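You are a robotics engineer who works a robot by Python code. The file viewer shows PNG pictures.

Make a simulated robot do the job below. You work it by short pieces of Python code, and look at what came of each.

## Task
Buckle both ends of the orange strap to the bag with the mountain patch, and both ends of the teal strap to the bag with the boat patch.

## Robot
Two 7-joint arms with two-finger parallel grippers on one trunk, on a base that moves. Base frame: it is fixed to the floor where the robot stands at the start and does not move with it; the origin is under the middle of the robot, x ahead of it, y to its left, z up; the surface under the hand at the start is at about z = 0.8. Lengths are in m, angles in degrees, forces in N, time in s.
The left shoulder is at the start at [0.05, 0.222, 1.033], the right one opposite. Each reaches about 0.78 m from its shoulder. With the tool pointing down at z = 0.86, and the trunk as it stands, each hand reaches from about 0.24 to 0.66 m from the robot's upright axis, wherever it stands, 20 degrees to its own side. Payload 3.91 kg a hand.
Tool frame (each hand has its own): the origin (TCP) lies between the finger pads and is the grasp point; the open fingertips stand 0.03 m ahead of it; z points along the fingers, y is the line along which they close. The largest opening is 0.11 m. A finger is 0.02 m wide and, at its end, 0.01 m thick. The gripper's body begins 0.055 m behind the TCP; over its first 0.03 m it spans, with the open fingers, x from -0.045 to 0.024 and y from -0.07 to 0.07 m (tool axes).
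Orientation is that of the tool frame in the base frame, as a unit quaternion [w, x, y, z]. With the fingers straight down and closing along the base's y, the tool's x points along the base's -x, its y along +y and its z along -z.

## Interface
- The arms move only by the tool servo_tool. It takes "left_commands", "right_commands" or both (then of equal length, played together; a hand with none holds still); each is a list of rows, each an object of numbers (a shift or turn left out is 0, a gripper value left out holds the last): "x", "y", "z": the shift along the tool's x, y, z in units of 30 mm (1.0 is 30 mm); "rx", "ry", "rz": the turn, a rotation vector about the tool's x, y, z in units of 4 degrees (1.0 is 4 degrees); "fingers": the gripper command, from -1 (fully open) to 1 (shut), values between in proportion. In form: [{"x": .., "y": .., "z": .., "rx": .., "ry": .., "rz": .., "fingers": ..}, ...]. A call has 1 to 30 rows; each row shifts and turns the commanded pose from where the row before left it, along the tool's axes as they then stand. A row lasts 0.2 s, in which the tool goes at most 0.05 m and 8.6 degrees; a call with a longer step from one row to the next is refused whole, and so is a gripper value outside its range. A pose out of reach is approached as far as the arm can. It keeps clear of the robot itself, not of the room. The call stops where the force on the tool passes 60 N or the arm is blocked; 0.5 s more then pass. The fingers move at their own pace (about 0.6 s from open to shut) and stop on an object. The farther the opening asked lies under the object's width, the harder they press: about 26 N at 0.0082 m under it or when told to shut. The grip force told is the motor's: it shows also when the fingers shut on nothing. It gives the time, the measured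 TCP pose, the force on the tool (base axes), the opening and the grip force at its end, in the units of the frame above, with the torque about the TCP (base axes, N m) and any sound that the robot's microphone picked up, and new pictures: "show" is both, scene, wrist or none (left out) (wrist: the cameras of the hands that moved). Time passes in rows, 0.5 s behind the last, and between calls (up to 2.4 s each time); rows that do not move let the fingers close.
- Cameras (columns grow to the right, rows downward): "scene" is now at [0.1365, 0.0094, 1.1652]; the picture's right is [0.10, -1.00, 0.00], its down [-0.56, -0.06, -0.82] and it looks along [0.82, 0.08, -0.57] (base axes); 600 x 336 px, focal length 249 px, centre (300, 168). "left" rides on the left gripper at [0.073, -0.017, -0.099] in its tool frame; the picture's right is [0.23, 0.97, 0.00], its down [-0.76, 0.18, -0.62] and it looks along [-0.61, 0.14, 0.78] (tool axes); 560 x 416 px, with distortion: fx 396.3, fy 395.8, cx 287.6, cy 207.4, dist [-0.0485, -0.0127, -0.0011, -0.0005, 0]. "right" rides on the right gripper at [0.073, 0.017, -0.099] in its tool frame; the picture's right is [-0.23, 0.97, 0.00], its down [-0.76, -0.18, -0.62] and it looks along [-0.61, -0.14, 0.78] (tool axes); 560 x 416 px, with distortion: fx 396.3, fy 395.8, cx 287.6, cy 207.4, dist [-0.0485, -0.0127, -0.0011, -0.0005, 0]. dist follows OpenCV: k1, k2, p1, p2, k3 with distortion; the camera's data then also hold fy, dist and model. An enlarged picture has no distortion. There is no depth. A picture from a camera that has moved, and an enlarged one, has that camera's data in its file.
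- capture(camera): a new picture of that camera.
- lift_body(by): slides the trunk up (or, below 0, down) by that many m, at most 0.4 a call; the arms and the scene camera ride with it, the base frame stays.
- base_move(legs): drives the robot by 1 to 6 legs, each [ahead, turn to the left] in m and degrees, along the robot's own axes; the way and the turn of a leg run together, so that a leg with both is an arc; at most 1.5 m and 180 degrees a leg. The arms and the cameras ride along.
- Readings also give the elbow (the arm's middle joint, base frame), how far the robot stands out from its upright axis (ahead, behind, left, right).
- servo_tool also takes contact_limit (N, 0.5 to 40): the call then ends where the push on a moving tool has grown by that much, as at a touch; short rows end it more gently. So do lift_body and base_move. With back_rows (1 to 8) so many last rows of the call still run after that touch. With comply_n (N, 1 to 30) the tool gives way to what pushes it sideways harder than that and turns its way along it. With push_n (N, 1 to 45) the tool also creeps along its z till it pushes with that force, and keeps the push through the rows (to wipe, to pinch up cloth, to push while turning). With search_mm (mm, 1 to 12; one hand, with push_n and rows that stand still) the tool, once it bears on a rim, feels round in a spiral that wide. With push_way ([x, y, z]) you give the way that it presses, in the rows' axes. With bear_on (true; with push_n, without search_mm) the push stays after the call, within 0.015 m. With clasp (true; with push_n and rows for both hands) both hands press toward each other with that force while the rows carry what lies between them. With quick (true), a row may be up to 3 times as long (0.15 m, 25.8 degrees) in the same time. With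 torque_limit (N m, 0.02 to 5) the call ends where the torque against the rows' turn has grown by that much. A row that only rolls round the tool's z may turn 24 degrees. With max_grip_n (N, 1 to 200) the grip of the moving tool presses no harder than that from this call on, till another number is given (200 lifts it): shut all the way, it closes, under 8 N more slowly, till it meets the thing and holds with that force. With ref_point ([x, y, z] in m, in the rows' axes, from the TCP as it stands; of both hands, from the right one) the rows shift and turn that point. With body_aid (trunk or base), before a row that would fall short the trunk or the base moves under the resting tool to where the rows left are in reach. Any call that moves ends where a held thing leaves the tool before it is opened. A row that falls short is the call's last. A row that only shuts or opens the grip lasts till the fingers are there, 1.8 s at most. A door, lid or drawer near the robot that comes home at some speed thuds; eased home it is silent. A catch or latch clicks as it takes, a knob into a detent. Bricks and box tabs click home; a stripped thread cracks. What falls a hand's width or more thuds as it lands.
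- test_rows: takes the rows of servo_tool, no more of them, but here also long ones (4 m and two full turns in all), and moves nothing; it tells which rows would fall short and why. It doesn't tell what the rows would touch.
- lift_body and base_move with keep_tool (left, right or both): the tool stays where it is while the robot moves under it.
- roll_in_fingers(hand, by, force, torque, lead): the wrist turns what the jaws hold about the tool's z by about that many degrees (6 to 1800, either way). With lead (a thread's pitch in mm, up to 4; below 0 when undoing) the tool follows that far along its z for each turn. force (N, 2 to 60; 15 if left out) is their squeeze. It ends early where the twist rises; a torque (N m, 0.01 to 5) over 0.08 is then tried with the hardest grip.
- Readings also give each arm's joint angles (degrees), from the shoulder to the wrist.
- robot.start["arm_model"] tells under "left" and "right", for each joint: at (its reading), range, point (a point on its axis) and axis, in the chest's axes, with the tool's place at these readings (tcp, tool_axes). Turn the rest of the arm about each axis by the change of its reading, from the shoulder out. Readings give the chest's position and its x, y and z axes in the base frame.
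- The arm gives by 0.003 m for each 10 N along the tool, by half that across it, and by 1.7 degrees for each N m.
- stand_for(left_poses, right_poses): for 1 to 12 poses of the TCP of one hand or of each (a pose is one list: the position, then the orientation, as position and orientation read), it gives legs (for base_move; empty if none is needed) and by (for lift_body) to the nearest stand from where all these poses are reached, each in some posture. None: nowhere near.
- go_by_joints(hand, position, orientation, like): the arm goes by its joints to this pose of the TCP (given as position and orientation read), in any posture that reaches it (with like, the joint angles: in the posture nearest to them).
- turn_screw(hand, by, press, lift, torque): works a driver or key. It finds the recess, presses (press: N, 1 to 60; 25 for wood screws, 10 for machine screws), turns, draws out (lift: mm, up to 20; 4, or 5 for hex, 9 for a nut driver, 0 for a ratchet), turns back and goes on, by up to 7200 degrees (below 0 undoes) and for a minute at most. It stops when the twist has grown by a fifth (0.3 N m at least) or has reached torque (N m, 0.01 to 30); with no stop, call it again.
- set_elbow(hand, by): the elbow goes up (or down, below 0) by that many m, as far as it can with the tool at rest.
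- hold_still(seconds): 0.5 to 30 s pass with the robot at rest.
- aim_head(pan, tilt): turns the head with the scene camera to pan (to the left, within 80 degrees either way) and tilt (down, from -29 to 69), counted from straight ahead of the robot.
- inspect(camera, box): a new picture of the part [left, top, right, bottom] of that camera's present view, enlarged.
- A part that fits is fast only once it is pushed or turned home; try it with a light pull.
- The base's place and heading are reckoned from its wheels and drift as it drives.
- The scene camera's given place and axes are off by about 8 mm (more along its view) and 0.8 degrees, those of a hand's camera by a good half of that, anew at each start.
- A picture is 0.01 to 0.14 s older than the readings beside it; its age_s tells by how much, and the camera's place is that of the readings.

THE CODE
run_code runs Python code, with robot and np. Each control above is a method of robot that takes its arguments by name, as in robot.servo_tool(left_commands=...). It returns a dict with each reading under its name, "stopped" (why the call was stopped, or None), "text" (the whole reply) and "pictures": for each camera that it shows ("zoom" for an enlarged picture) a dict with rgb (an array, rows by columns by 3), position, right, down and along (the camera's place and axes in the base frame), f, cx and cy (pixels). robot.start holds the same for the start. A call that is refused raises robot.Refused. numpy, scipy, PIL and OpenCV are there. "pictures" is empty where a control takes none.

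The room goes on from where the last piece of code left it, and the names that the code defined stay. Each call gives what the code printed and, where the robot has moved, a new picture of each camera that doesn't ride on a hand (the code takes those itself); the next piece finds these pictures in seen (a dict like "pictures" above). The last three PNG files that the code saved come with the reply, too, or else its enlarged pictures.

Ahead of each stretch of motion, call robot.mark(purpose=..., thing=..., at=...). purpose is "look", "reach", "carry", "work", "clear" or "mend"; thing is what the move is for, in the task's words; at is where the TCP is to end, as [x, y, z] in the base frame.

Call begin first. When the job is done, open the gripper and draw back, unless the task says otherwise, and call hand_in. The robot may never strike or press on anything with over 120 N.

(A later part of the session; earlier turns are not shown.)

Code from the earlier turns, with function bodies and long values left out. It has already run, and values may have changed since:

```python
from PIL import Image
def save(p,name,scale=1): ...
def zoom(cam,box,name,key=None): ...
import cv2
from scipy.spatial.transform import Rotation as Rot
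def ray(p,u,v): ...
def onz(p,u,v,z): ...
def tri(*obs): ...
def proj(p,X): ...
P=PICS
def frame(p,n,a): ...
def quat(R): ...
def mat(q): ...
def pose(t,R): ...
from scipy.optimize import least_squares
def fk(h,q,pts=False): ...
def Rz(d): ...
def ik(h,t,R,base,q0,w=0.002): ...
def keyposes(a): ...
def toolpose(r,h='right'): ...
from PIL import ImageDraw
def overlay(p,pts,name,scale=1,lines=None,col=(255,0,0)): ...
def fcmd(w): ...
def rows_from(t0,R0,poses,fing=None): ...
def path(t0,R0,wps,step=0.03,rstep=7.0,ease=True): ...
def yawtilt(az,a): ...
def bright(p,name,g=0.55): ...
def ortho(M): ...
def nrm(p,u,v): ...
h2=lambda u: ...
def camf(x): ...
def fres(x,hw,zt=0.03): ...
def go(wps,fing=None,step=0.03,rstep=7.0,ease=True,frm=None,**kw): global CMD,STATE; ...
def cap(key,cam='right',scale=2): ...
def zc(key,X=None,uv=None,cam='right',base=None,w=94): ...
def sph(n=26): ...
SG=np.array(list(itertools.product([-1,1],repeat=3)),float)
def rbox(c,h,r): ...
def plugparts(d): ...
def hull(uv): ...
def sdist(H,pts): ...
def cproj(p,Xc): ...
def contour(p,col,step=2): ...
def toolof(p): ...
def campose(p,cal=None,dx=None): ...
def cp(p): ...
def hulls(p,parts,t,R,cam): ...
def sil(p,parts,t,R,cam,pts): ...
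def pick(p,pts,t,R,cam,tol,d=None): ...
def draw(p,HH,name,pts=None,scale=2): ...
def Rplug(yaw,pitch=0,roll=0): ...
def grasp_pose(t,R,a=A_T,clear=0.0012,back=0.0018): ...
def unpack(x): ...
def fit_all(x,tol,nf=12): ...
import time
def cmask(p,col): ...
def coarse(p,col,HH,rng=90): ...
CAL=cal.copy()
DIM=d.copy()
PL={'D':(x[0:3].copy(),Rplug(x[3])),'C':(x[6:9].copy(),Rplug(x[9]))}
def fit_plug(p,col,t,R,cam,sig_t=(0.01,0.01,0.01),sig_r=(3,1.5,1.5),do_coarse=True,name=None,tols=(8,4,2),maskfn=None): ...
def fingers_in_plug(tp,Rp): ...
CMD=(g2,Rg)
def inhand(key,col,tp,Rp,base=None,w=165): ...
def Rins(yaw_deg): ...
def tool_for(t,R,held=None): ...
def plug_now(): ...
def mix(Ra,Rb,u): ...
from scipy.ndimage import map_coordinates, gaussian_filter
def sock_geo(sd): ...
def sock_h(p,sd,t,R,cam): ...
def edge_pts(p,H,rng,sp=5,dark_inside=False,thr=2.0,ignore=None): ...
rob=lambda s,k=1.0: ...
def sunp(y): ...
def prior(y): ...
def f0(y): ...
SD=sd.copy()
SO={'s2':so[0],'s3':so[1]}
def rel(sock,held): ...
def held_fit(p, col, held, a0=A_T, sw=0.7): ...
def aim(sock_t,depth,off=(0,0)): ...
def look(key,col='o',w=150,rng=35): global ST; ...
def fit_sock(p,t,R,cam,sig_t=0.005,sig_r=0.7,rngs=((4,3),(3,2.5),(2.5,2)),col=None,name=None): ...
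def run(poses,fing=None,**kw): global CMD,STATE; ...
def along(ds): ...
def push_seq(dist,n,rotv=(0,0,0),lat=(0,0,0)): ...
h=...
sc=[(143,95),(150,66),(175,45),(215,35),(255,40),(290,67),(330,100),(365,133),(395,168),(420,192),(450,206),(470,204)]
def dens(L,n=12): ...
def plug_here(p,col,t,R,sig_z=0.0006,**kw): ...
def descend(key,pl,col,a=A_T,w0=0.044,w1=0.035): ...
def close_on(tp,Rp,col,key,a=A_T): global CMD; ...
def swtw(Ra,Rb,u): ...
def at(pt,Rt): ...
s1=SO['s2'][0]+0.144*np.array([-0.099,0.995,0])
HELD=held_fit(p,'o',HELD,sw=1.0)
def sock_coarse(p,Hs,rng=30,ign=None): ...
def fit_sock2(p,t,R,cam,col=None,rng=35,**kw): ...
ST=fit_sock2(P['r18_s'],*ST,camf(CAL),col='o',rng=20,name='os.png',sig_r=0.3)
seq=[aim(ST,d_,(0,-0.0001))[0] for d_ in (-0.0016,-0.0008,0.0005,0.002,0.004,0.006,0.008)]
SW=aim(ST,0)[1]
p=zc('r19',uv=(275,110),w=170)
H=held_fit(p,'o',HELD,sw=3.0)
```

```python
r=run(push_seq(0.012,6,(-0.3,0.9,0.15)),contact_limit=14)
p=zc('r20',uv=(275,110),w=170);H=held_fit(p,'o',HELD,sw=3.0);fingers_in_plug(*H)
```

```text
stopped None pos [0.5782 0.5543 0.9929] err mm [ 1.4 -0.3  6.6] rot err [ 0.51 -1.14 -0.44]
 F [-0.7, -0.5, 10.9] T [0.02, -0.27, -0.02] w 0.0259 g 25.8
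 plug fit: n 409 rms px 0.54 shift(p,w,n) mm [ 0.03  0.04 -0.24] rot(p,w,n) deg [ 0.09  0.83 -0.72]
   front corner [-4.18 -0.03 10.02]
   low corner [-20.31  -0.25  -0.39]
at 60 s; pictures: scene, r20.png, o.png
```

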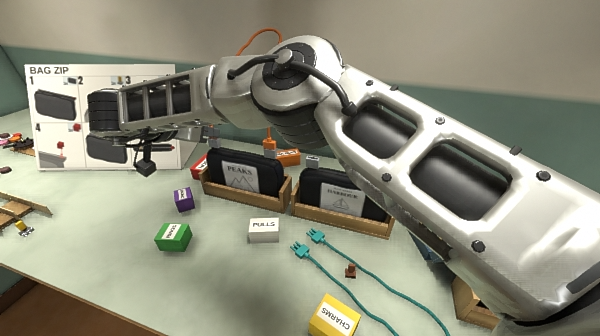

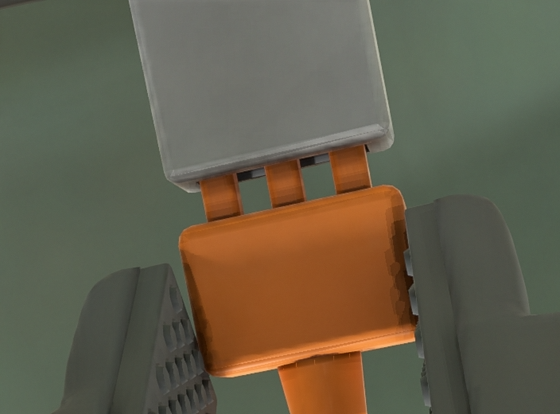

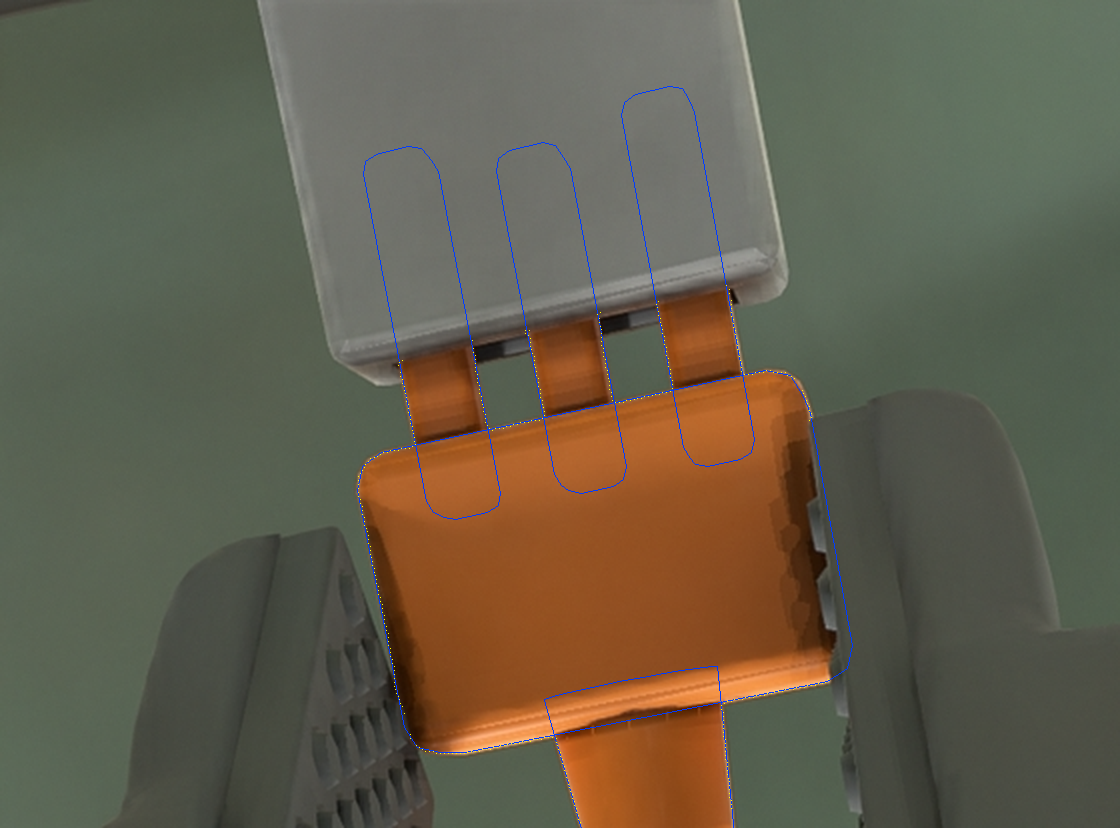

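```python
r=run(push_seq(0.0105,6,(-0.3,0.7,0.25)),contact_limit=14)
p=zc('r21',uv=(275,110),w=170)
```

```text
stopped None pos [0.5771 0.5534 0.9877] err mm [-0.  -1.2 11.5] rot err [ 0.88 -1.57 -0.13]
 F [-0.3, 3.2, 19.4] T [0.12, -0.47, 0.04] w 0.0259 g 26.0
  ['heard: snap']
at 61 s; pictures: scene, r21.png
```

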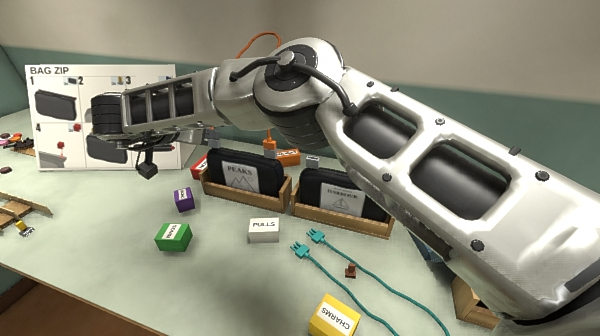

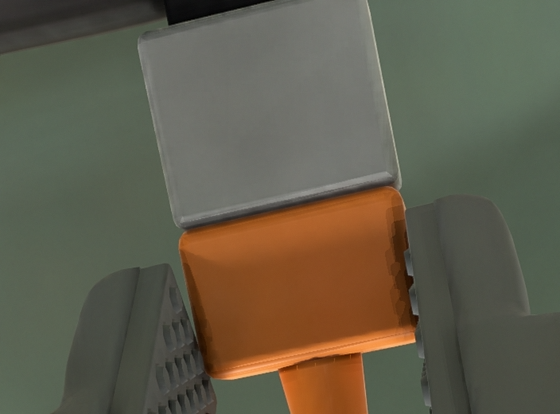

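```python
r=run(push_seq(-0.0138,4,(0.6,-1.5,-0.3)))
p=zc('r22',uv=(275,110),w=170);cap('r22f')
p=zc('S22',uv=(240,90),cam='scene',w=300)
```

```text
stopped None pos [0.5756 0.5525 0.9875] err mm [-0.9 -2.  -1.7] rot err [0.17 0.02 0.38]
 F [0.0, 0.6, -1.5] T [0.07, 0.06, 0.03] w 0.0259 g 25.9
at 63 s; pictures: scene, r22.png, r22f.png, S22.png
```

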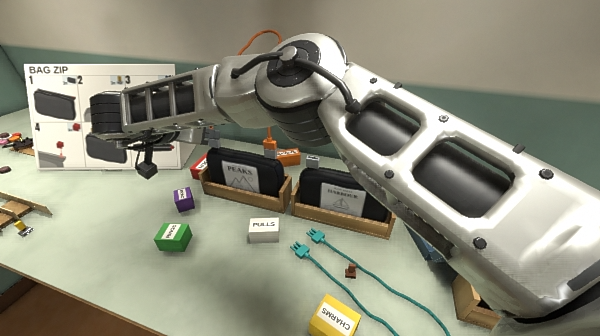

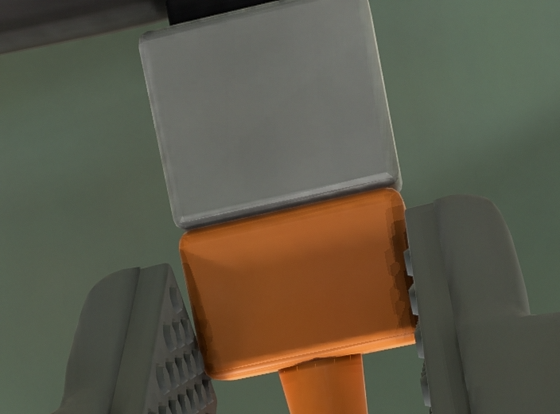

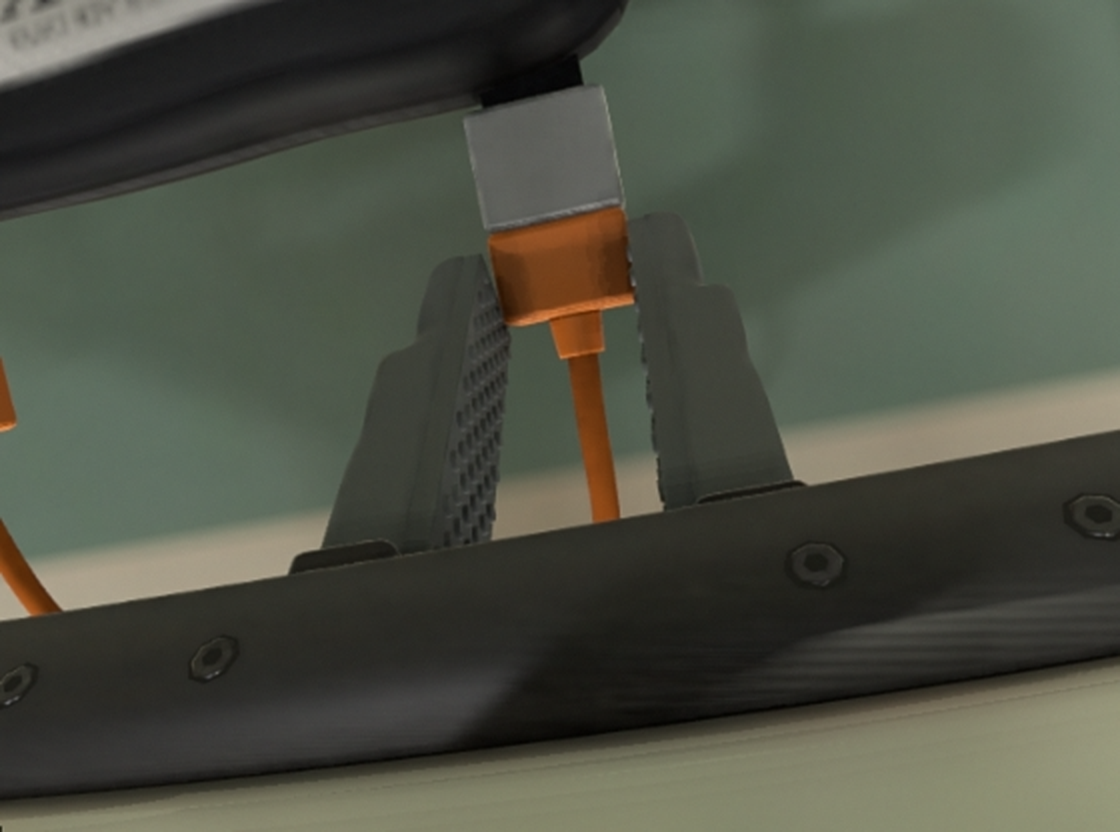

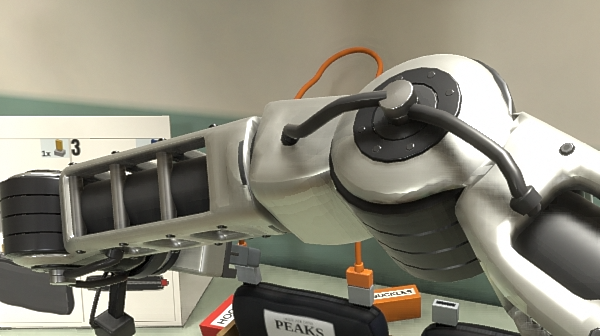

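```python
p=zc('S_teal',uv=(360,275),cam='scene',w=215)
p=zc('S_slider',uv=(345,268),cam='scene',w=100)
q=cp(P['r1_teal.png'])
for nm,c,tp_ in [('A',(348,115),(436,220)),('B',(170,258),(258,352))]:
    c0=onz(q,*c,0.811);tip=onz(q,*tp_,0.8053);yaw=np.arctan2(*(tip-c0)[[1,0]]);Rp=Rplug(yaw);t_=np.r_[c0[:2],0.8053]+0.009*Rp[:,0]
    t1,R1=fit_plug(P['r1_teal.png'],'t',t_,Rp,campose(P['r1_teal.png']),sig_t=(0.01,0.01,0.0003),sig_r=(15,1,1),tols=(14,8,4,2),do_coarse=False,name='o.png')
    e=np.degrees(Rot.from_matrix(R1).as_euler('ZYX'));print(nm,t1,e);PL[nm]=(t1,Rplug(np.radians(e[0])))
```

```text
 plug fit: n 533 rms px 0.79 shift(p,w,n) mm [ 0.53 -0.28 -0.42] rot(p,w,n) deg [-1.75 -2.66  1.14]
A [0.5108 0.2956 0.8049] [70.8969 -2.6447 -1.7777]
 plug fit: n 504 rms px 0.67 shift(p,w,n) mm [ 0.53  0.01 -0.26] rot(p,w,n) deg [-0.15 -2.55  2.69]
B [0.5578 0.2789 0.805 ] [71.2906 -2.5448 -0.211 ]
at 63 s; pictures: S_teal.png, S_slider.png, o.png
```

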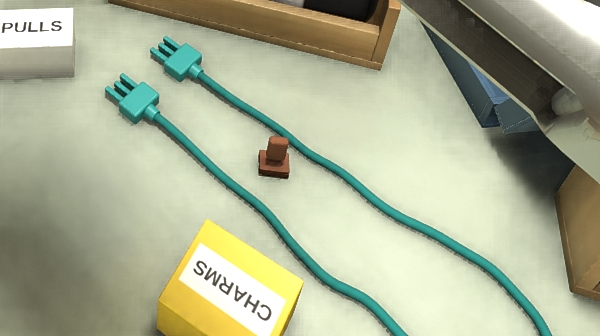

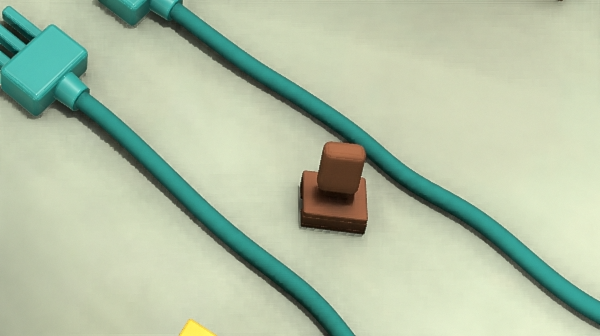

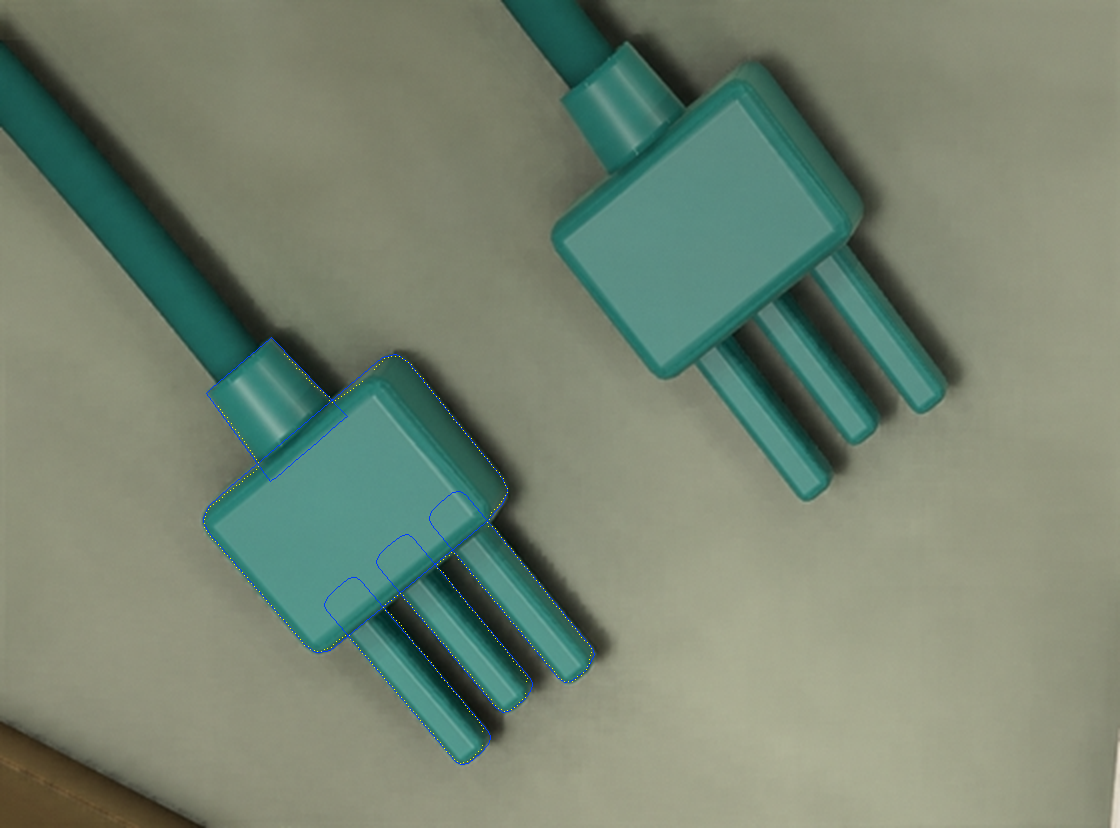

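```python
# scene camera mount correction from points known by the hand camera
topA=PL['A'][0]-0.0089*PL['A'][1][:,0]+[0,0,0.0058];topB=PL['B'][0]-0.0089*PL['B'][1][:,0]+[0,0,0.0058]
cor=[('S7',(292,229),SO['s2'][0]),('S16',(549,197),SO['s3'][0]),('S_teal',(138,98),topA),('S_teal',(183,59),topB),('down2',(908.5/2,282/2),topA),('down2',(961/2,277/2),topB),('down2',(1148/2,81/2),SO['s3'][0]),('S16',(45,100.5),s1),('f3.png',(95,49),np.array([0.8148,0.2199,0.8112])-0.0089*Rplug(np.radians(101.9))[:,0])]
def scp(p,x_=None):
    x_=SC if x_ is None else x_;Rc=np.c_[p['right'],p['down'],p['along']];q=dict(p);R2=Rc@Rot.from_rotvec(x_[3:]).as_matrix()
    q.update(position=np.array(p['position'])+Rc@x_[:3],right=R2[:,0],down=R2[:,1],along=R2[:,2]);return q
def fs(x_): return np.r_[np.concatenate([(proj(scp(P[k],x_),X)[0]-uv)/P[k]['f']*0.5/0.001 for k,uv,X in cor]),x_[:3]/0.01,x_[3:]/np.radians(1)]
s=least_squares(fs,np.zeros(6),x_scale=0.01);SC=s.x;print(SC[:3]*1000,np.degrees(SC[3:]),np.round(s.fun,1))
def ortho_view(p,z=0.803,x0=0.3,x1=0.92,y0=-0.15,y1=0.65,res=0.0008):
    xs_=np.arange(x1,x0,-res);ys_=np.arange(y1,y0,-res);X,Y=np.meshgrid(xs_,ys_,indexing='ij')
    uv=proj(p,np.c_[X.ravel(),Y.ravel(),np.full(X.size,z)]).reshape(*X.shape,2).astype(np.float32)
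    im=cv2.remap(np.asarray(p['rgb']),uv[...,0],uv[...,1],cv2.INTER_CUBIC);return im,xs_,ys_
def grid(im,xs_,ys_,name):
    I=Image.fromarray(im);d=ImageDraw.Draw(I)
    for v in np.arange(-0.2,1,0.05):
        i=(xs_[0]-v)/(xs_[0]-xs_[1]);j=(ys_[0]-v)/(ys_[0]-ys_[1])
        d.line([(0,i),(I.width,i)],fill=(255,255,255));d.text((2,i),'%.2f'%v,fill=(255,0,0));d.line([(j,0),(j,I.height)],fill=(255,255,255));d.text((j+2,2),'%.2f'%v,fill=(255,0,0))
    I.save(name)
for k,q in [('down2',scp(P['down2'])),('S1',scp(P['S1'])),('r3',cp(P['r3']))]: grid(*ortho_view(q),'g_'+k+'.png')
```

```text
[ 11.2594 -19.7288  -7.7737] [-1.02   -0.9137 -0.4449] [-1.   0.2 -1.4 -0.3  0.8 -1.7 -0.1 -2.6  2.   0.9  4.4  1.5 -2.3 -0.3 -1.4  1.3 -1.   0.7  1.1 -2.  -0.8 -1.  -0.9 -0.4]
at 63 s; pictures: g_down2.png, g_S1.png, g_r3.png
```

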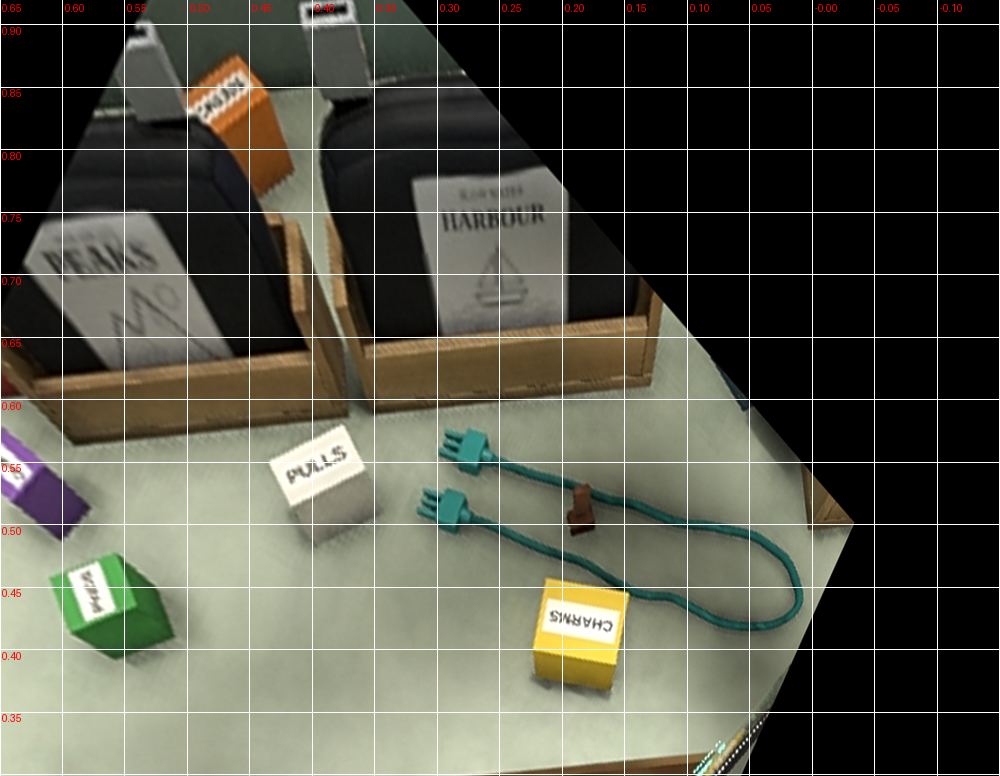

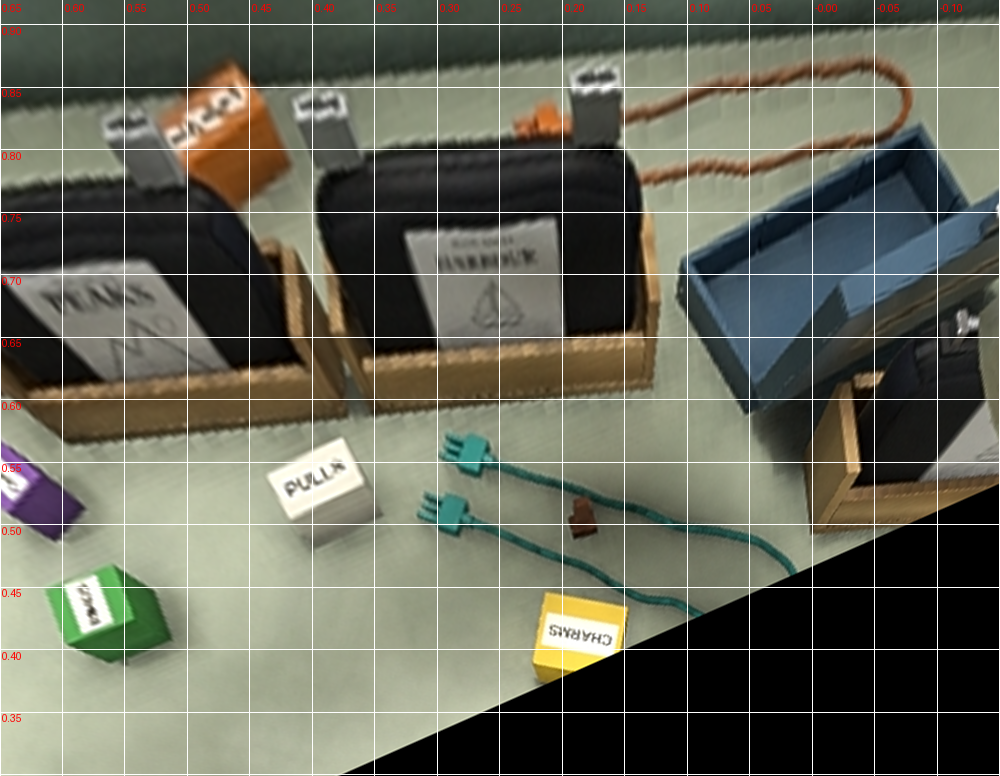

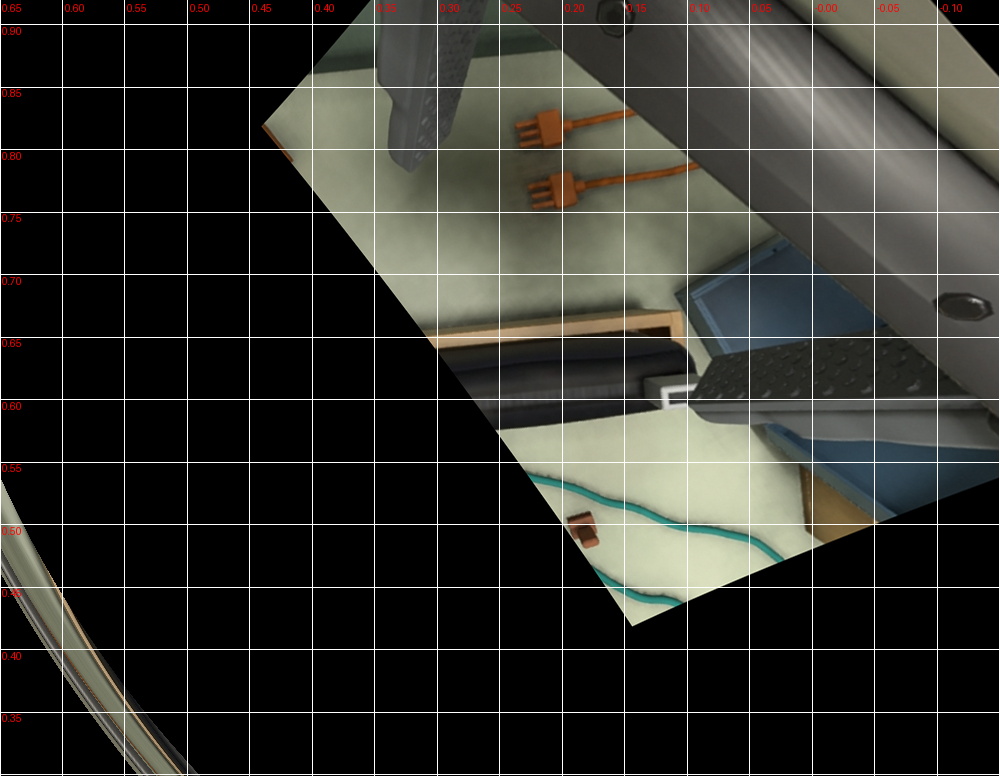

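```python
from scipy.interpolate import splprep,splev
px=lambda L:np.array([[0.92-0.0008*r_,0.65-0.0008*c_] for c_,r_ in L])
TEAL=px([(494,458),(520,467),(550,478),(580,489),(610,501),(640,509),(670,520),(700,525),(730,529),(755,537),(780,556),(795,578),(799,598),(790,617),(765,625),(735,625),(705,615),(680,602),(655,596),(635,593),(610,578),(580,561),(550,549),(520,536),(490,523),(470,516)])
q=scp(P['f3.png'])
orD=[onz(q,*u,0.803)[:2] for u in [(190,121),(230,124),(270,131),(310,143),(360,149),(410,152),(450,157),(485,164),(510,160),(517,145),(503,125),(470,109),(430,103),(390,95),(340,90),(300,82),(260,78),(215,77),(180,73)]]
exitpt=lambda pl:(pl[0]-0.0258*pl[1][:,0])
plD=(np.array([0.7662,0.2096,0.8053]),Rplug(np.radians(101.9)));plC=(np.array([0.8148,0.2199,0.8053]),Rplug(np.radians(101.9)))
ORG=np.vstack([exitpt(plD)[:2],orD,exitpt(plC)[:2]]);print(ORG)
TEAL[0]=exitpt(PL['B'])[:2];TEAL[-1]=exitpt(PL['A'])[:2]
def resample(C,N):
    tck,u=splprep(C.T,s=len(C)*0.0007**2);X=np.array(splev(np.linspace(0,1,800),tck)).T;s_=np.r_[0,np.cumsum(np.linalg.norm(np.diff(X,axis=0),axis=1))]
    Y=np.c_[[np.interp(np.linspace(0,s_[-1],N+1),s_,X[:,k]) for k in range(2)]].T;Y[0]=C[0];Y[-1]=C[-1];return Y,s_[-1]
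print('lengths',resample(ORG,28)[1],resample(TEAL,28)[1])
def obox(c,h,yaw,r=0.002): return (np.array(c,float),np.array(h,float),Rz(yaw),r)
OBS=[obox([0.6295,0.2435,0.865],[0.021,0.097,0.064],5.7,0.017),obox([0.629,0.243,0.82],[0.030,0.111,0.022],5.7),
     obox([0.607,0.486,0.865],[0.021,0.097,0.064],5.7,0.017),obox([0.607,0.486,0.82],[0.030,0.111,0.022],5.7),
     obox([0.6222,0.3153,0.943],[0.006,0.0135,0.0155],5.7),obox([0.6365,0.172,0.943],[0.006,0.0135,0.0155],5.7),
     obox([0.397,0.19,0.82],[0.027,0.029,0.02],-8),obox([0.52,0.39,0.815],[0.02,0.029,0.017],30),
     obox([0.537,-0.11,0.82],[0.030,0.113,0.025],5),obox([0.537,-0.11,0.87],[0.02,0.1,0.065],5,0.015),
     obox([0.69,-0.015,0.812],[0.054,0.112,0.014],30),obox([0.625,-0.055,0.86],[0.012,0.112,0.065],30),obox([0.789,0.459,0.815],[0.018,0.037,0.016],39)]
OC=np.array([o[0] for o in OBS]);OH=np.array([o[1] for o in OBS]);OR=np.array([o[2] for o in OBS]);ORr=np.array([o[3] for o in OBS])
def sdf(X,oc=None):
    C,Hh,RR,rr=oc if oc is not None else (OC,OH,OR,ORr)
    L=np.einsum('pok,okj->poj',X[:,None]-C[None],RR);Q=abs(L)-(Hh-rr[:,None])[None];M=np.maximum(Q,0);nM=np.linalg.norm(M,axis=2)
    d=nM+np.minimum(Q.max(2),0)-rr[None];i=d.argmin(1);ar=np.arange(len(X))
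    g=np.where(nM[ar,i][:,None]>1e-9,M[ar,i]/np.maximum(nM[ar,i],1e-9)[:,None],np.eye(3)[Q[ar,i].argmax(1)])*np.sign(L[ar,i])
    return d[ar,i],np.einsum('pkj,pj->pk',RR[i],g)
class Rod:
    def __init__(s,C,pl0,pl1,EI=3e-3,Lm=0.2,mu=0.7,tw=1.0,N=26,rest=1.0):
        Y,L=resample(C,N);s.N=N;s.l=np.linalg.norm(np.diff(Y,axis=0),axis=1);d=np.diff(Y,axis=0)
        R=[pl0[1]@Rz(180)]+[Rz(np.degrees(np.arctan2(v[1],v[0]))) for v in d]+[pl1[1]];R=np.array(R)
        s.rest=Rot.from_rotvec(Rot.from_matrix(np.einsum('nji,njk->nik',R[:-1],R[1:])).as_rotvec()*rest).as_matrix();s.R=R;s.x0=exitpt(pl0).copy()
        s.k=np.tile(EI/(L/N)*np.array([tw,1,1]),(N+1,1));s.mu=mu;s.kc=300.
        s.pp=np.array([[0.0258+a_,b_,c_] for a_ in(-0.0168,-0.001) for b_ in(-0.0123,0.0123) for c_ in(-0.0047,0.0047)]+[[0.042,0.008,0],[0.042,-0.008,0]])
        s.own=np.r_[np.arange(N),np.full(10,N)];s.rad=np.r_[np.full(N,0.003),np.full(8,0.001),0.0025,0.0025]
        s.wt=np.r_[s.l,np.full(8,Lm*0.88/8),Lm*0.06,Lm*0.06];s.mask=(np.arange(N+1)[None]<=s.own[:,None]).astype(float)
        s.Nf=np.zeros((2,N+10));s.oc=None
    def pts(s,R=None):
        R=s.R if R is None else R;X=np.vstack([s.x0,s.x0+np.cumsum(R[1:-1,:,0]*s.l[:,None],0)])
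        return X,np.vstack([X[1:],X[-1]+s.pp@R[-1].T])
    def con(s,Pn):
        d1,n1=sdf(Pn,s.oc);return np.array([Pn[:,2]-0.7996,d1])-s.rad,np.array([np.tile([0,0,1.],(len(Pn),1)),n1])
    def theta(s,R): return Rot.from_matrix(np.einsum('nji,njk->nik',s.rest,np.einsum('nji,njk->nik',R[:-1],R[1:]))).as_rotvec()
    def step(s,t,Rp,it=25,cv=0.15):
        _,P0=s.pts();Rn=Rp@Rz(180);s.R[0]=Rn;s.x0=t-0.0258*Rp[:,0];eps=5e-5;lam=1e-4
        d,nr=s.con(P0);Nf=s.kc*np.maximum(-d,0)
        def E(R):
            X,Pn=s.pts(R);d,_=s.con(Pn);D=Pn-P0;Dt=D[None]-nr*(nr*D[None]).sum(2,keepdims=True)
            return 0.5*(s.k*s.theta(R)**2).sum()+s.wt@Pn[:,2]+0.5*s.kc*(np.minimum(d,0)**2).sum()+s.mu*(Nf*np.sqrt((Dt**2).sum(2)+eps**2)).sum()+0.5*cv*(D**2).sum()
        for i in range(it):
            X,Pn=s.pts();d,nr=s.con(Pn);th=s.theta(s.R);D=Pn-P0
            if i>3: Nf=0.7*Nf+0.3*np.minimum(s.kc*np.maximum(-d,0),0.3)
            Dt=D[None]-nr*(nr*D[None]).sum(2,keepdims=True);wf=s.mu*Nf/np.sqrt((Dt**2).sum(2)+eps**2)
            F=cv*D+(s.kc*np.minimum(d,0)[...,None]*nr+wf[...,None]*Dt).sum(0);F[:,2]+=s.wt
            nn=nr[...,:,None]*nr[...,None,:];K=cv*np.eye(3)+((s.kc*(d<1e-4))[...,None,None]*nn+wf[...,None,None]*(np.eye(3)-nn)).sum(0)
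            rr=(Pn[:,None]-X[None])*s.mask[...,None];J=np.zeros((len(Pn),3,s.N+1,3))
            J[:,0,:,1]=rr[...,2];J[:,0,:,2]=-rr[...,1];J[:,1,:,0]=-rr[...,2];J[:,1,:,2]=rr[...,0];J[:,2,:,0]=rr[...,1];J[:,2,:,1]=-rr[...,0]
            J=J.reshape(len(Pn),3,-1);Hm=J.reshape(-1,J.shape[2]).T@(K@J).reshape(-1,J.shape[2]);g=J.reshape(-1,J.shape[2]).T@F.ravel()
            g+=np.einsum('nij,nj->ni',s.R[1:],s.k*th).ravel();Kb=np.einsum('nij,nj,nkj->nik',s.R[1:],s.k,s.R[1:])
            for j in range(s.N+1): Hm[3*j:3*j+3,3*j:3*j+3]+=Kb[j]
            dl=-np.linalg.solve(Hm,g).reshape(-1,3);e0=E(s.R);a=1.0
            for ls in range(7):
                Q=Rot.from_rotvec(dl*a).as_matrix();Rn=s.R.copy();A=np.eye(3)
                for j in range(s.N+1): A=A@Q[j];Rn[j+1]=A@s.R[j+1]
                if E(Rn)<e0: s.R=Rn;break
                a*=0.4
            if abs(J@(dl*a).ravel()).max()<2e-5 and i>4: break
    def plug(s):
        X,_=s.pts();return X[-1]+0.0258*s.R[-1][:,0],s.R[-1]
Rs0=Rins(5.5);Ra0=plD[1]
pathD=path(*plD,[([0.762,0.222,0.89],mix(Ra0,Rs0,0.05)),([0.735,0.29,0.99],mix(Ra0,Rs0,0.38)),([0.655,0.39,1.025],mix(Ra0,Rs0,0.87)),([0.6155,0.4155,0.986],Rs0),([0.6133,0.4146,0.958],Rs0)],step=0.007,rstep=2.5,ease=False)
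def simD(**kw):
    rod=Rod(ORG,plD,plC,**kw)
    for i in range(3): rod.step(*plD)
    for t,R in pathD: rod.step(t,R)
    for i in range(6): rod.step(t,R)
    return rod
t_=time.time();rod=simD();print(len(pathD),time.time()-t_);print(rod.pts()[0]);print(rod.plug()[0],np.degrees(Rot.from_matrix(rod.plug()[1]).as_euler('ZYX')))
import os;print(os.cpu_count())
```

```text
[[ 0.7715  0.1844]
 [ 0.7737  0.1327]
 [ 0.7818  0.1064]
 [ 0.7855  0.08  ]
 [ 0.7838  0.054 ]
 [ 0.7912  0.0224]
 [ 0.8018 -0.0088]
 [ 0.8073 -0.0334]
 [ 0.8093 -0.0544]
 [ 0.8204 -0.0703]
 [ 0.839  -0.0765]
 [ 0.8583 -0.0701]
 [ 0.8681 -0.0504]
 [ 0.8638 -0.0245]
 [ 0.8619  0.0018]
 [ 0.8533  0.0354]
 [ 0.8513  0.0628]
 [ 0.8442  0.0905]
 [ 0.8318  0.1216]
 [ 0.8261  0.1463]
 [ 0.8201  0.1947]]
lengths 0.5764219318061312 0.5691855041199331
66 4.316267490386963
[[0.6133 0.4146 0.9838]
 [0.616  0.399  0.9992]
 [0.6201 0.3815 1.0121]
 [0.6252 0.3616 1.0205]
 [0.6293 0.3399 1.0221]
 [0.6302 0.3188 1.0156]
 [0.6276 0.3001 1.004 ]
 [0.6258 0.2807 0.9936]
 [0.6239 0.2609 0.9837]
 [0.6196 0.2418 0.9733]
 [0.6113 0.2244 0.9625]
 [0.5999 0.208  0.953 ]
 [0.5961 0.187  0.9486]
 [0.6051 0.1674 0.9489]
 [0.6253 0.1595 0.9497]
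 [0.646  0.1654 0.9466]
 [0.6617 0.1793 0.9397]
 [0.6772 0.1922 0.9305]
 [0.6921 0.2044 0.9195]
 [0.7072 0.2153 0.9075]
 [0.7226 0.225  0.8948]
 [0.7371 0.2355 0.8818]
 [0.7495 0.2484 0.8687]
 [0.7626 0.2608 0.8559]
 [0.7783 0.2705 0.8436]
 [0.7953 0.2787 0.832 ]
 [0.8128 0.287  0.8211]]
[0.8322 0.299  0.8091] [31.4868 27.7159 -2.8334]
2
at 63 s; pictures: none, as the robot has not moved
```

```python
h_all=np.array(h+[(355,351),(400,356),(450,353),(500,351),(540,345),(620,328),(680,326)])/2
sc_all=np.array(sc+[(468,183),(440,171),(400,167),(350,170),(305,174)],float)
qh,qs=cp(P['r13']),scp(P['S13'])
_init=Rod.__init__
def init2(s,*a,**k):
    _init(s,*a,**k);s.k[0]*=2;s.k[-1]*=2
Rod.__init__=init2
def score(rod):
    X=dens(rod.pts()[0],6);e=[]
    for q_,obs,dist in[(qh,h_all,0.33),(qs,sc_all,0.52)]:
        uv=proj(q_,X);e.append(np.linalg.norm(obs[:,None]-uv[None],axis=2).min(1)/q_['f']*dist)
    t,R=rod.plug();return np.sqrt(np.mean(np.concatenate(e)**2)),t,np.degrees(Rot.from_matrix(R).as_euler('ZYX'))
RES=[]
t_=time.time()
for kw in [dict(EI=EI,Lm=Lm,mu=mu,rest=1.0) for EI in(1.2e-3,2.2e-3) for Lm in(0.08,0.2) for mu in(0.3,0.8)]+[dict(EI=2.2e-3,Lm=0.15,mu=0.5,rest=0.5),dict(EI=1.5e-3,Lm=0.15,mu=0.5,rest=0.0)]:
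    rod=simD(**kw);sc_=score(rod);RES.append((kw,rod));print(kw,round(sc_[0]*1000,1),sc_[1],np.round(sc_[2]),'bend',rod.pts()[0][13])
print(time.time()-t_)
```

```text
{'EI': 0.0012, 'Lm': 0.08, 'mu': 0.3, 'rest': 1.0} 56.7 [0.9533 0.363  0.8145] [15. -6. 83.] bend [0.657  0.2936 0.824 ]
{'EI': 0.0012, 'Lm': 0.08, 'mu': 0.8, 'rest': 1.0} 13.6 [0.9119 0.2823 0.8061] [ 4. -4.  1.] bend [0.6579 0.1984 0.9126]
{'EI': 0.0012, 'Lm': 0.2, 'mu': 0.3, 'rest': 1.0} 37.9 [0.9358 0.355  0.8056] [16. -2.  2.] bend [0.6577 0.2465 0.8448]
{'EI': 0.0012, 'Lm': 0.2, 'mu': 0.8, 'rest': 1.0} 16.0 [0.8502 0.2362 0.8127] [61. -1. 86.] bend [0.6439 0.1801 0.9403]
{'EI': 0.0022, 'Lm': 0.08, 'mu': 0.3, 'rest': 1.0} 31.8 [0.9037 0.4116 0.8116] [38.  2. 40.] bend [0.6613 0.2365 0.8649]
{'EI': 0.0022, 'Lm': 0.08, 'mu': 0.8, 'rest': 1.0} 10.0 [0.858  0.3204 0.8068] [28. 18.  0.] bend [0.6248 0.1818 0.9358]
{'EI': 0.0022, 'Lm': 0.2, 'mu': 0.3, 'rest': 1.0} 8.9 [0.8736 0.3836 0.8048] [39. 10.  1.] bend [0.6633 0.197  0.9146]
{'EI': 0.0022, 'Lm': 0.2, 'mu': 0.8, 'rest': 1.0} 14.9 [0.8303 0.2706 0.8078] [23. 23. -2.] bend [0.5866 0.1779 0.9486]
{'EI': 0.0022, 'Lm': 0.15, 'mu': 0.5, 'rest': 0.5} 20.0 [0.9259 0.2636 0.8139] [21. -6. 85.] bend [0.6548 0.2305 0.8991]
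{'EI': 0.0015, 'Lm': 0.15, 'mu': 0.5, 'rest': 0.0} 24.2 [0.9308 0.2325 0.8054] [ 14.  -2. 179.] bend [0.661  0.2348 0.8927]
71.8077642917633
at 63 s; pictures: none, as the robot has not moved
```

```python
t_=time.time()
for kw in [dict(EI=EI,Lm=Lm,mu=mu,tw=tw) for EI,Lm,mu,tw in [(3e-3,0.2,0.3,1),(3e-3,0.3,0.3,1),(4e-3,0.3,0.3,1),(2.2e-3,0.2,0.35,0.4),(3e-3,0.2,0.35,0.4),(3e-3,0.1,0.5,0.4),(2.2e-3,0.2,0.35,2.5),(3e-3,0.3,0.25,2.5),(2.2e-3,0.3,0.3,0.15),(3e-3,0.15,0.4,0.15),(4e-3,0.15,0.4,0.5),(2.2e-3,0.1,0.5,2.5)]]:
    rod=simD(**kw);sc_=score(rod);RES.append((kw,rod));print(kw,round(sc_[0]*1000,1),sc_[1],np.round(sc_[2]),'bend',rod.pts()[0][13])
print(time.time()-t_)
```

```text
{'EI': 0.003, 'Lm': 0.2, 'mu': 0.3, 'tw': 1} 6.1 [0.8472 0.3819 0.8074] [45. 20.  4.] bend [0.6503 0.1891 0.9284]
{'EI': 0.003, 'Lm': 0.3, 'mu': 0.3, 'tw': 1} 5.5 [0.8433 0.3718 0.8067] [43. 19.  3.] bend [0.64   0.1886 0.9317]
{'EI': 0.004, 'Lm': 0.3, 'mu': 0.3, 'tw': 1} 97.2 [0.8242 0.3659 0.8167] [-42.  71. 178.] bend [0.8331 0.3678 1.1064]
{'EI': 0.0022, 'Lm': 0.2, 'mu': 0.35, 'tw': 0.4} 8.3 [0.8555 0.3666 0.8047] [35. 10.  0.] bend [0.6487 0.186  0.9294]
{'EI': 0.003, 'Lm': 0.2, 'mu': 0.35, 'tw': 0.4} 8.6 [0.8302 0.3658 0.8065] [39. 17.  1.] bend [0.6268 0.1846 0.9399]
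{'EI': 0.003, 'Lm': 0.1, 'mu': 0.5, 'tw': 0.4} 9.3 [0.8388 0.3621 0.8073] [38. 20.  1.] bend [0.6448 0.1785 0.9509]
{'EI': 0.0022, 'Lm': 0.2, 'mu': 0.35, 'tw': 2.5} 20.7 [0.9082 0.3808 0.8093] [37. 12. 29.] bend [0.6611 0.2265 0.8797]
{'EI': 0.003, 'Lm': 0.3, 'mu': 0.25, 'tw': 2.5} 15.2 [0.8807 0.3999 0.8084] [46. 17. 20.] bend [0.6648 0.2153 0.8973]
{'EI': 0.0022, 'Lm': 0.3, 'mu': 0.3, 'tw': 0.15} 10.2 [0.8509 0.3458 0.8044] [33.  7. -0.] bend [0.633  0.1879 0.933 ]
{'EI': 0.003, 'Lm': 0.15, 'mu': 0.4, 'tw': 0.15} 10.1 [0.8244 0.3677 0.8053] [41. 13. -0.] bend [0.6448 0.1787 0.9536]
{'EI': 0.004, 'Lm': 0.15, 'mu': 0.4, 'tw': 0.5} 91.5 [0.8231 0.3601 0.8186] [  10.   77. -117.] bend [0.807  0.2958 1.1077]
{'EI': 0.0022, 'Lm': 0.1, 'mu': 0.5, 'tw': 2.5} 25.7 [0.9166 0.3786 0.8115] [36.  9. 43.] bend [0.6591 0.2358 0.8723]
44.40389060974121
at 63 s; pictures: none, as the robot has not moved
```

```python
def init3(s,*a,end=1.0,**k):
    _init(s,*a,**k);s.k[0]*=end;s.k[-1]*=end
Rod.__init__=init3
ENS=[dict(EI=3e-3,Lm=0.25,mu=0.3,tw=1,end=1.0),dict(EI=3.3e-3,Lm=0.25,mu=0.33,tw=0.8,end=0.4),dict(EI=2.5e-3,Lm=0.18,mu=0.36,tw=0.7,end=0.7)]
for kw in ENS:
    rod=simD(**kw);sc_=score(rod);print(kw,round(sc_[0]*1000,1),sc_[1],np.round(sc_[2]),'bend',rod.pts()[0][13])
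SL=[obox([0.501,0.184,0.8045],[0.0075,0.0095,0.0045],15,0.001),obox([0.501,0.184,0.819],[0.004,0.006,0.011],15,0.001)]
pack=lambda O:tuple(np.array([o[i] for o in O]) for i in range(4))
SLP=pack(SL);BOXP=pack([OBS[6],OBS[7]])
SOCK={'s3':SO['s3'][0],'s4':np.array([0.6365,0.172,0.9585])}
def clear(rod):
    X,Pn=rod.pts();Y=np.vstack([dens(X,4),Pn[rod.N:]]);rad=np.r_[np.full(len(Y)-10,0.003),np.full(10,0.001)]
    return (sdf(Y,SLP)[0]-rad).min(),(sdf(Y,BOXP)[0]-rad).min()
def teal_rod(first,**kw): return Rod(TEAL if first=='B' else TEAL[::-1],PL[first],PL['A' if first=='B' else 'B'],**kw)
def play(rod,ps,rec=None):
    m=[1,1];worst=None
    for i,(t,R) in enumerate(list(ps)+[ps[-1]]*4):
        rod.step(t,R);c=clear(rod)
        if c[0]<m[0]: worst=i
        m=[min(m[0],c[0]),min(m[1],c[1])]
        if rec is not None: rec.append(rod.pts()[1].copy())
    return np.round(np.array(m)*1000,1),worst
def ppath(pl,wps): return path(*pl,wps,step=0.008,rstep=3.5,ease=False)
def std(first,sk,lift=(0,0,0.09),u=(0.05,0.5,0.95),mid=None,top=0.07):
    t,R=PL[first];S_=SOCK[sk];m=mid if mid is not None else (t+S_)/2*[1,1,0]+[-0.01,0,0.99]
    return [(t+lift,mix(R,Rs0,u[0])),(m,mix(R,Rs0,u[1])),(S_+[-0.008,0,top],mix(R,Rs0,u[2])),(S_+[0,0,0.028],Rs0),(S_,Rs0)]
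def show(rods,name):
    I=Image.new('RGB',(1100,620),'white');d=ImageDraw.Draw(I)
    top=lambda X:[(float((0.5-y_)*1000),float((0.9-x_)*1000)) for x_,y_,z_ in X];side=lambda X:[(float(640+(x_-0.35)*1000),float((1.3-z_)*1000)) for x_,y_,z_ in X]
    for c,h_,R_,_ in OBS+SL:
        V=c+(SG*h_)@R_.T
        for fn in (top,side): Hh=hull(np.array(fn(V)));d.line([tuple(v) for v in np.vstack([Hh,Hh[:1]])],fill=(140,140,140))
    for X,col in zip(rods,['red','green','blue','magenta','orange','cyan','black','brown']*5):
        for fn in (top,side): d.line(fn(X),fill=col,width=2)
    I.save(name)
out=[]
for first in 'AB':
    for sk in ('s3','s4'):
        for kw in ENS[:2]:
            rod=teal_rod(first,**kw);ps=ppath(PL[first],std(first,sk));m,wi=play(rod,ps);t,R=rod.plug()
            print(first,sk,'slider/box clearance',m,'at',wi,'/',len(ps),'free plug',t,np.round(np.degrees(Rot.from_matrix(R).as_euler('ZYX'))))
        out.append(np.vstack([rod.pts()[0],t]))
show(out,'sim.png')
```

```text
{'EI': 0.003, 'Lm': 0.25, 'mu': 0.3, 'tw': 1, 'end': 1.0} 7.7 [0.8535 0.3798 0.8057] [45. 15.  3.] bend [0.6596 0.1807 0.9225]
{'EI': 0.0033, 'Lm': 0.25, 'mu': 0.33, 'tw': 0.8, 'end': 0.4} 16.5 [0.8725 0.3932 0.8046] [45.  9.  1.] bend [0.6718 0.1801 0.8783]
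{'EI': 0.0025, 'Lm': 0.18, 'mu': 0.36, 'tw': 0.7, 'end': 0.7} 13.3 [0.8786 0.3866 0.8047] [40.  6.  1.] bend [0.6702 0.185  0.8896]
A s3 slider/box clearance [11.3 26.2] at 3 / 55 free plug [0.5738 0.3338 0.8073] [105.  21.   2.]
A s3 slider/box clearance [11.3 17.9] at 3 / 55 free plug [0.5737 0.3445 0.8053] [102.  13.   1.]
A s4 slider/box clearance [11.3 29.1] at 1 / 55 free plug [0.5794 0.2851 0.8092] [96.  6. 27.]
A s4 slider/box clearance [11.3 29.2] at 1 / 55 free plug [0.5721 0.3049 0.8082] [100.  -0.  17.]
B s3 slider/box clearance [-6.4 12. ] at 19 / 55 free plug [0.4851 0.3309 0.8124] [131.  11. -85.]
B s3 slider/box clearance [-5.9  8.1] at 20 / 55 free plug [0.4848 0.3318 0.8122] [129.   6. -88.]
B s4 slider/box clearance [-7.1 27.1] at 21 / 55 free plug [0.5166 0.2622 0.8123] [105.   9. -90.]
B s4 slider/box clearance [-6.2 25.7] at 22 / 55 free plug [0.5051 0.2829 0.8125] [107.   1. -93.]
at 63 s; pictures: sim.png
```

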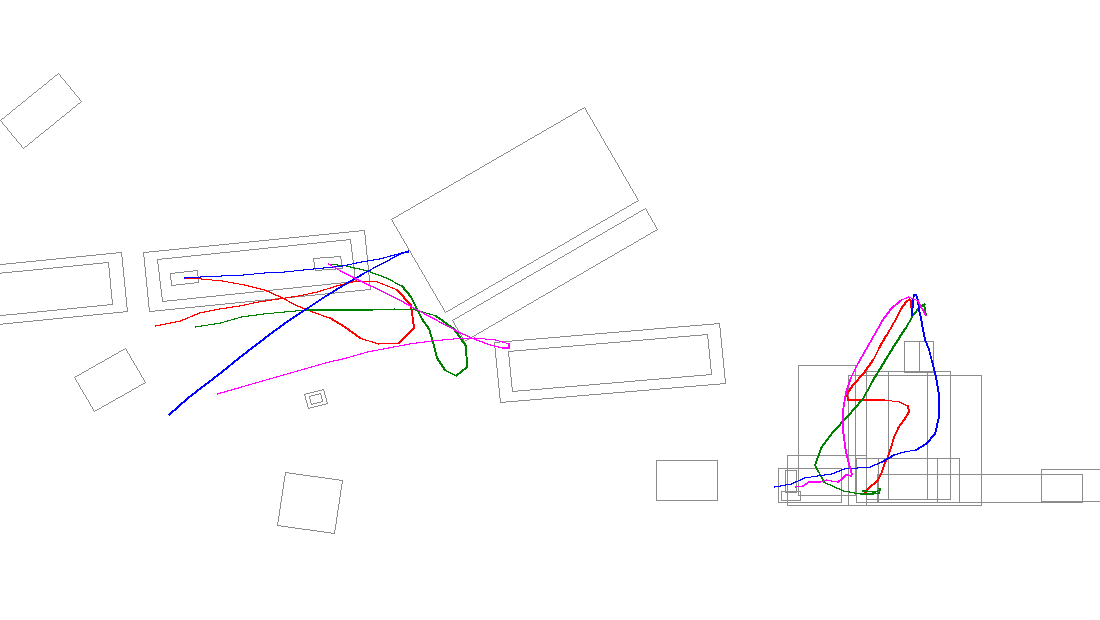

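```python
def trial(first,wps,ens=ENS,verbose=True,keep=None):
    o=[]
    for kw in ens:
        rod=teal_rod(first,**kw);ps=ppath(PL[first],wps);m,wi=play(rod,ps);t,R=rod.plug()
        o.append((m,t,np.degrees(Rot.from_matrix(R).as_euler('ZYX')),rod))
        if verbose: print('   clr',m,'at',wi,'/',len(ps),'end clr',np.round(np.array(clear(rod))*1000),'free',np.round(t,3),np.round(o[-1][2]),'bend',np.round(rod.pts()[0][13],3))
        if keep is not None: keep.append(np.vstack([rod.pts()[0],t]))
    return o
RB=PL['B'][1]
def mk(first,vias,sk):
    R=PL[first][1];S_=SOCK[sk]
    return [(np.array(v[:3]),mix(R,Rs0,v[3])) for v in vias]+[(S_+[0,0,0.028],Rs0),(S_,Rs0)]
out=[]
for nm,vias,sk in [
 ('a',[(0.545,0.28,0.88,0.0),(0.50,0.29,0.98,0.1),(0.50,0.29,1.07,0.4),(0.58,0.31,1.06,0.9)],'s3'),
 ('b',[(0.53,0.29,0.88,0.1),(0.47,0.31,0.96,0.4),(0.49,0.31,1.03,0.8),(0.58,0.315,1.04,1.0)],'s3'),
 ('c',[(0.545,0.28,0.88,0.0),(0.50,0.28,0.98,0.1),(0.50,0.26,1.08,0.4),(0.59,0.19,1.07,0.9)],'s4'),
 ('d',[(0.53,0.29,0.88,0.1),(0.47,0.30,0.96,0.4),(0.49,0.27,1.04,0.8),(0.59,0.19,1.05,1.0)],'s4')]:
    print(nm);trial('B',mk('B',vias,sk),keep=out)
show(out[0::3],'sim.png')
```

```text
a
   clr [10.3  1. ] at 1 / 69 end clr [88.  5.] free [0.527 0.334 0.813] [119.  13. -80.] bend [0.646 0.087 0.934]
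   clr [10.1  0.9] at 1 / 69 end clr [83.  4.] free [0.525 0.336 0.812] [118.   8. -87.] bend [0.651 0.079 0.898]
   clr [10.1  1. ] at 1 / 69 end clr [82.  4.] free [0.523 0.336 0.812] [118.   8. -88.] bend [0.653 0.085 0.908]
b
   clr [9.3 0.9] at 1 / 62 end clr [88.  5.] free [0.526 0.334 0.813] [120.  13. -80.] bend [0.646 0.087 0.934]
   clr [7.8 0.8] at 5 / 62 end clr [84.  2.] free [0.526 0.337 0.812] [118.   8. -88.] bend [0.651 0.079 0.898]
   clr [8.3 0.9] at 5 / 62 end clr [83.  2.] free [0.524 0.338 0.812] [118.   8. -88.] bend [0.653 0.086 0.906]
c
   clr [10.1  3.9] at 1 / 71 end clr [ 39. 106.] free [0.538 0.231 0.812] [116.   9. -89.] bend [ 0.648 -0.036  0.897]
   clr [9.8 1.1] at 1 / 71 end clr [52. 76.] free [0.538 0.264 0.812] [110.   3. -92.] bend [ 0.626 -0.023  0.849]
   clr [9.9 1.1] at 1 / 71 end clr [54. 72.] free [0.538 0.269 0.813] [111.   1. -91.] bend [ 0.625 -0.016  0.854]
d
   clr [9.2 1.5] at 1 / 68 end clr [43. 98.] free [0.536 0.241 0.812] [114.   9. -90.] bend [ 0.631 -0.033  0.893]
   clr [7.9 1. ] at 5 / 68 end clr [53. 72.] free [0.537 0.268 0.812] [110.   4. -92.] bend [ 0.624 -0.02   0.848]
   clr [8.4 1. ] at 5 / 68 end clr [52. 60.] free [0.533 0.28  0.813] [110.   2. -91.] bend [ 0.617 -0.008  0.851]
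at 63 s; pictures: sim.png
```

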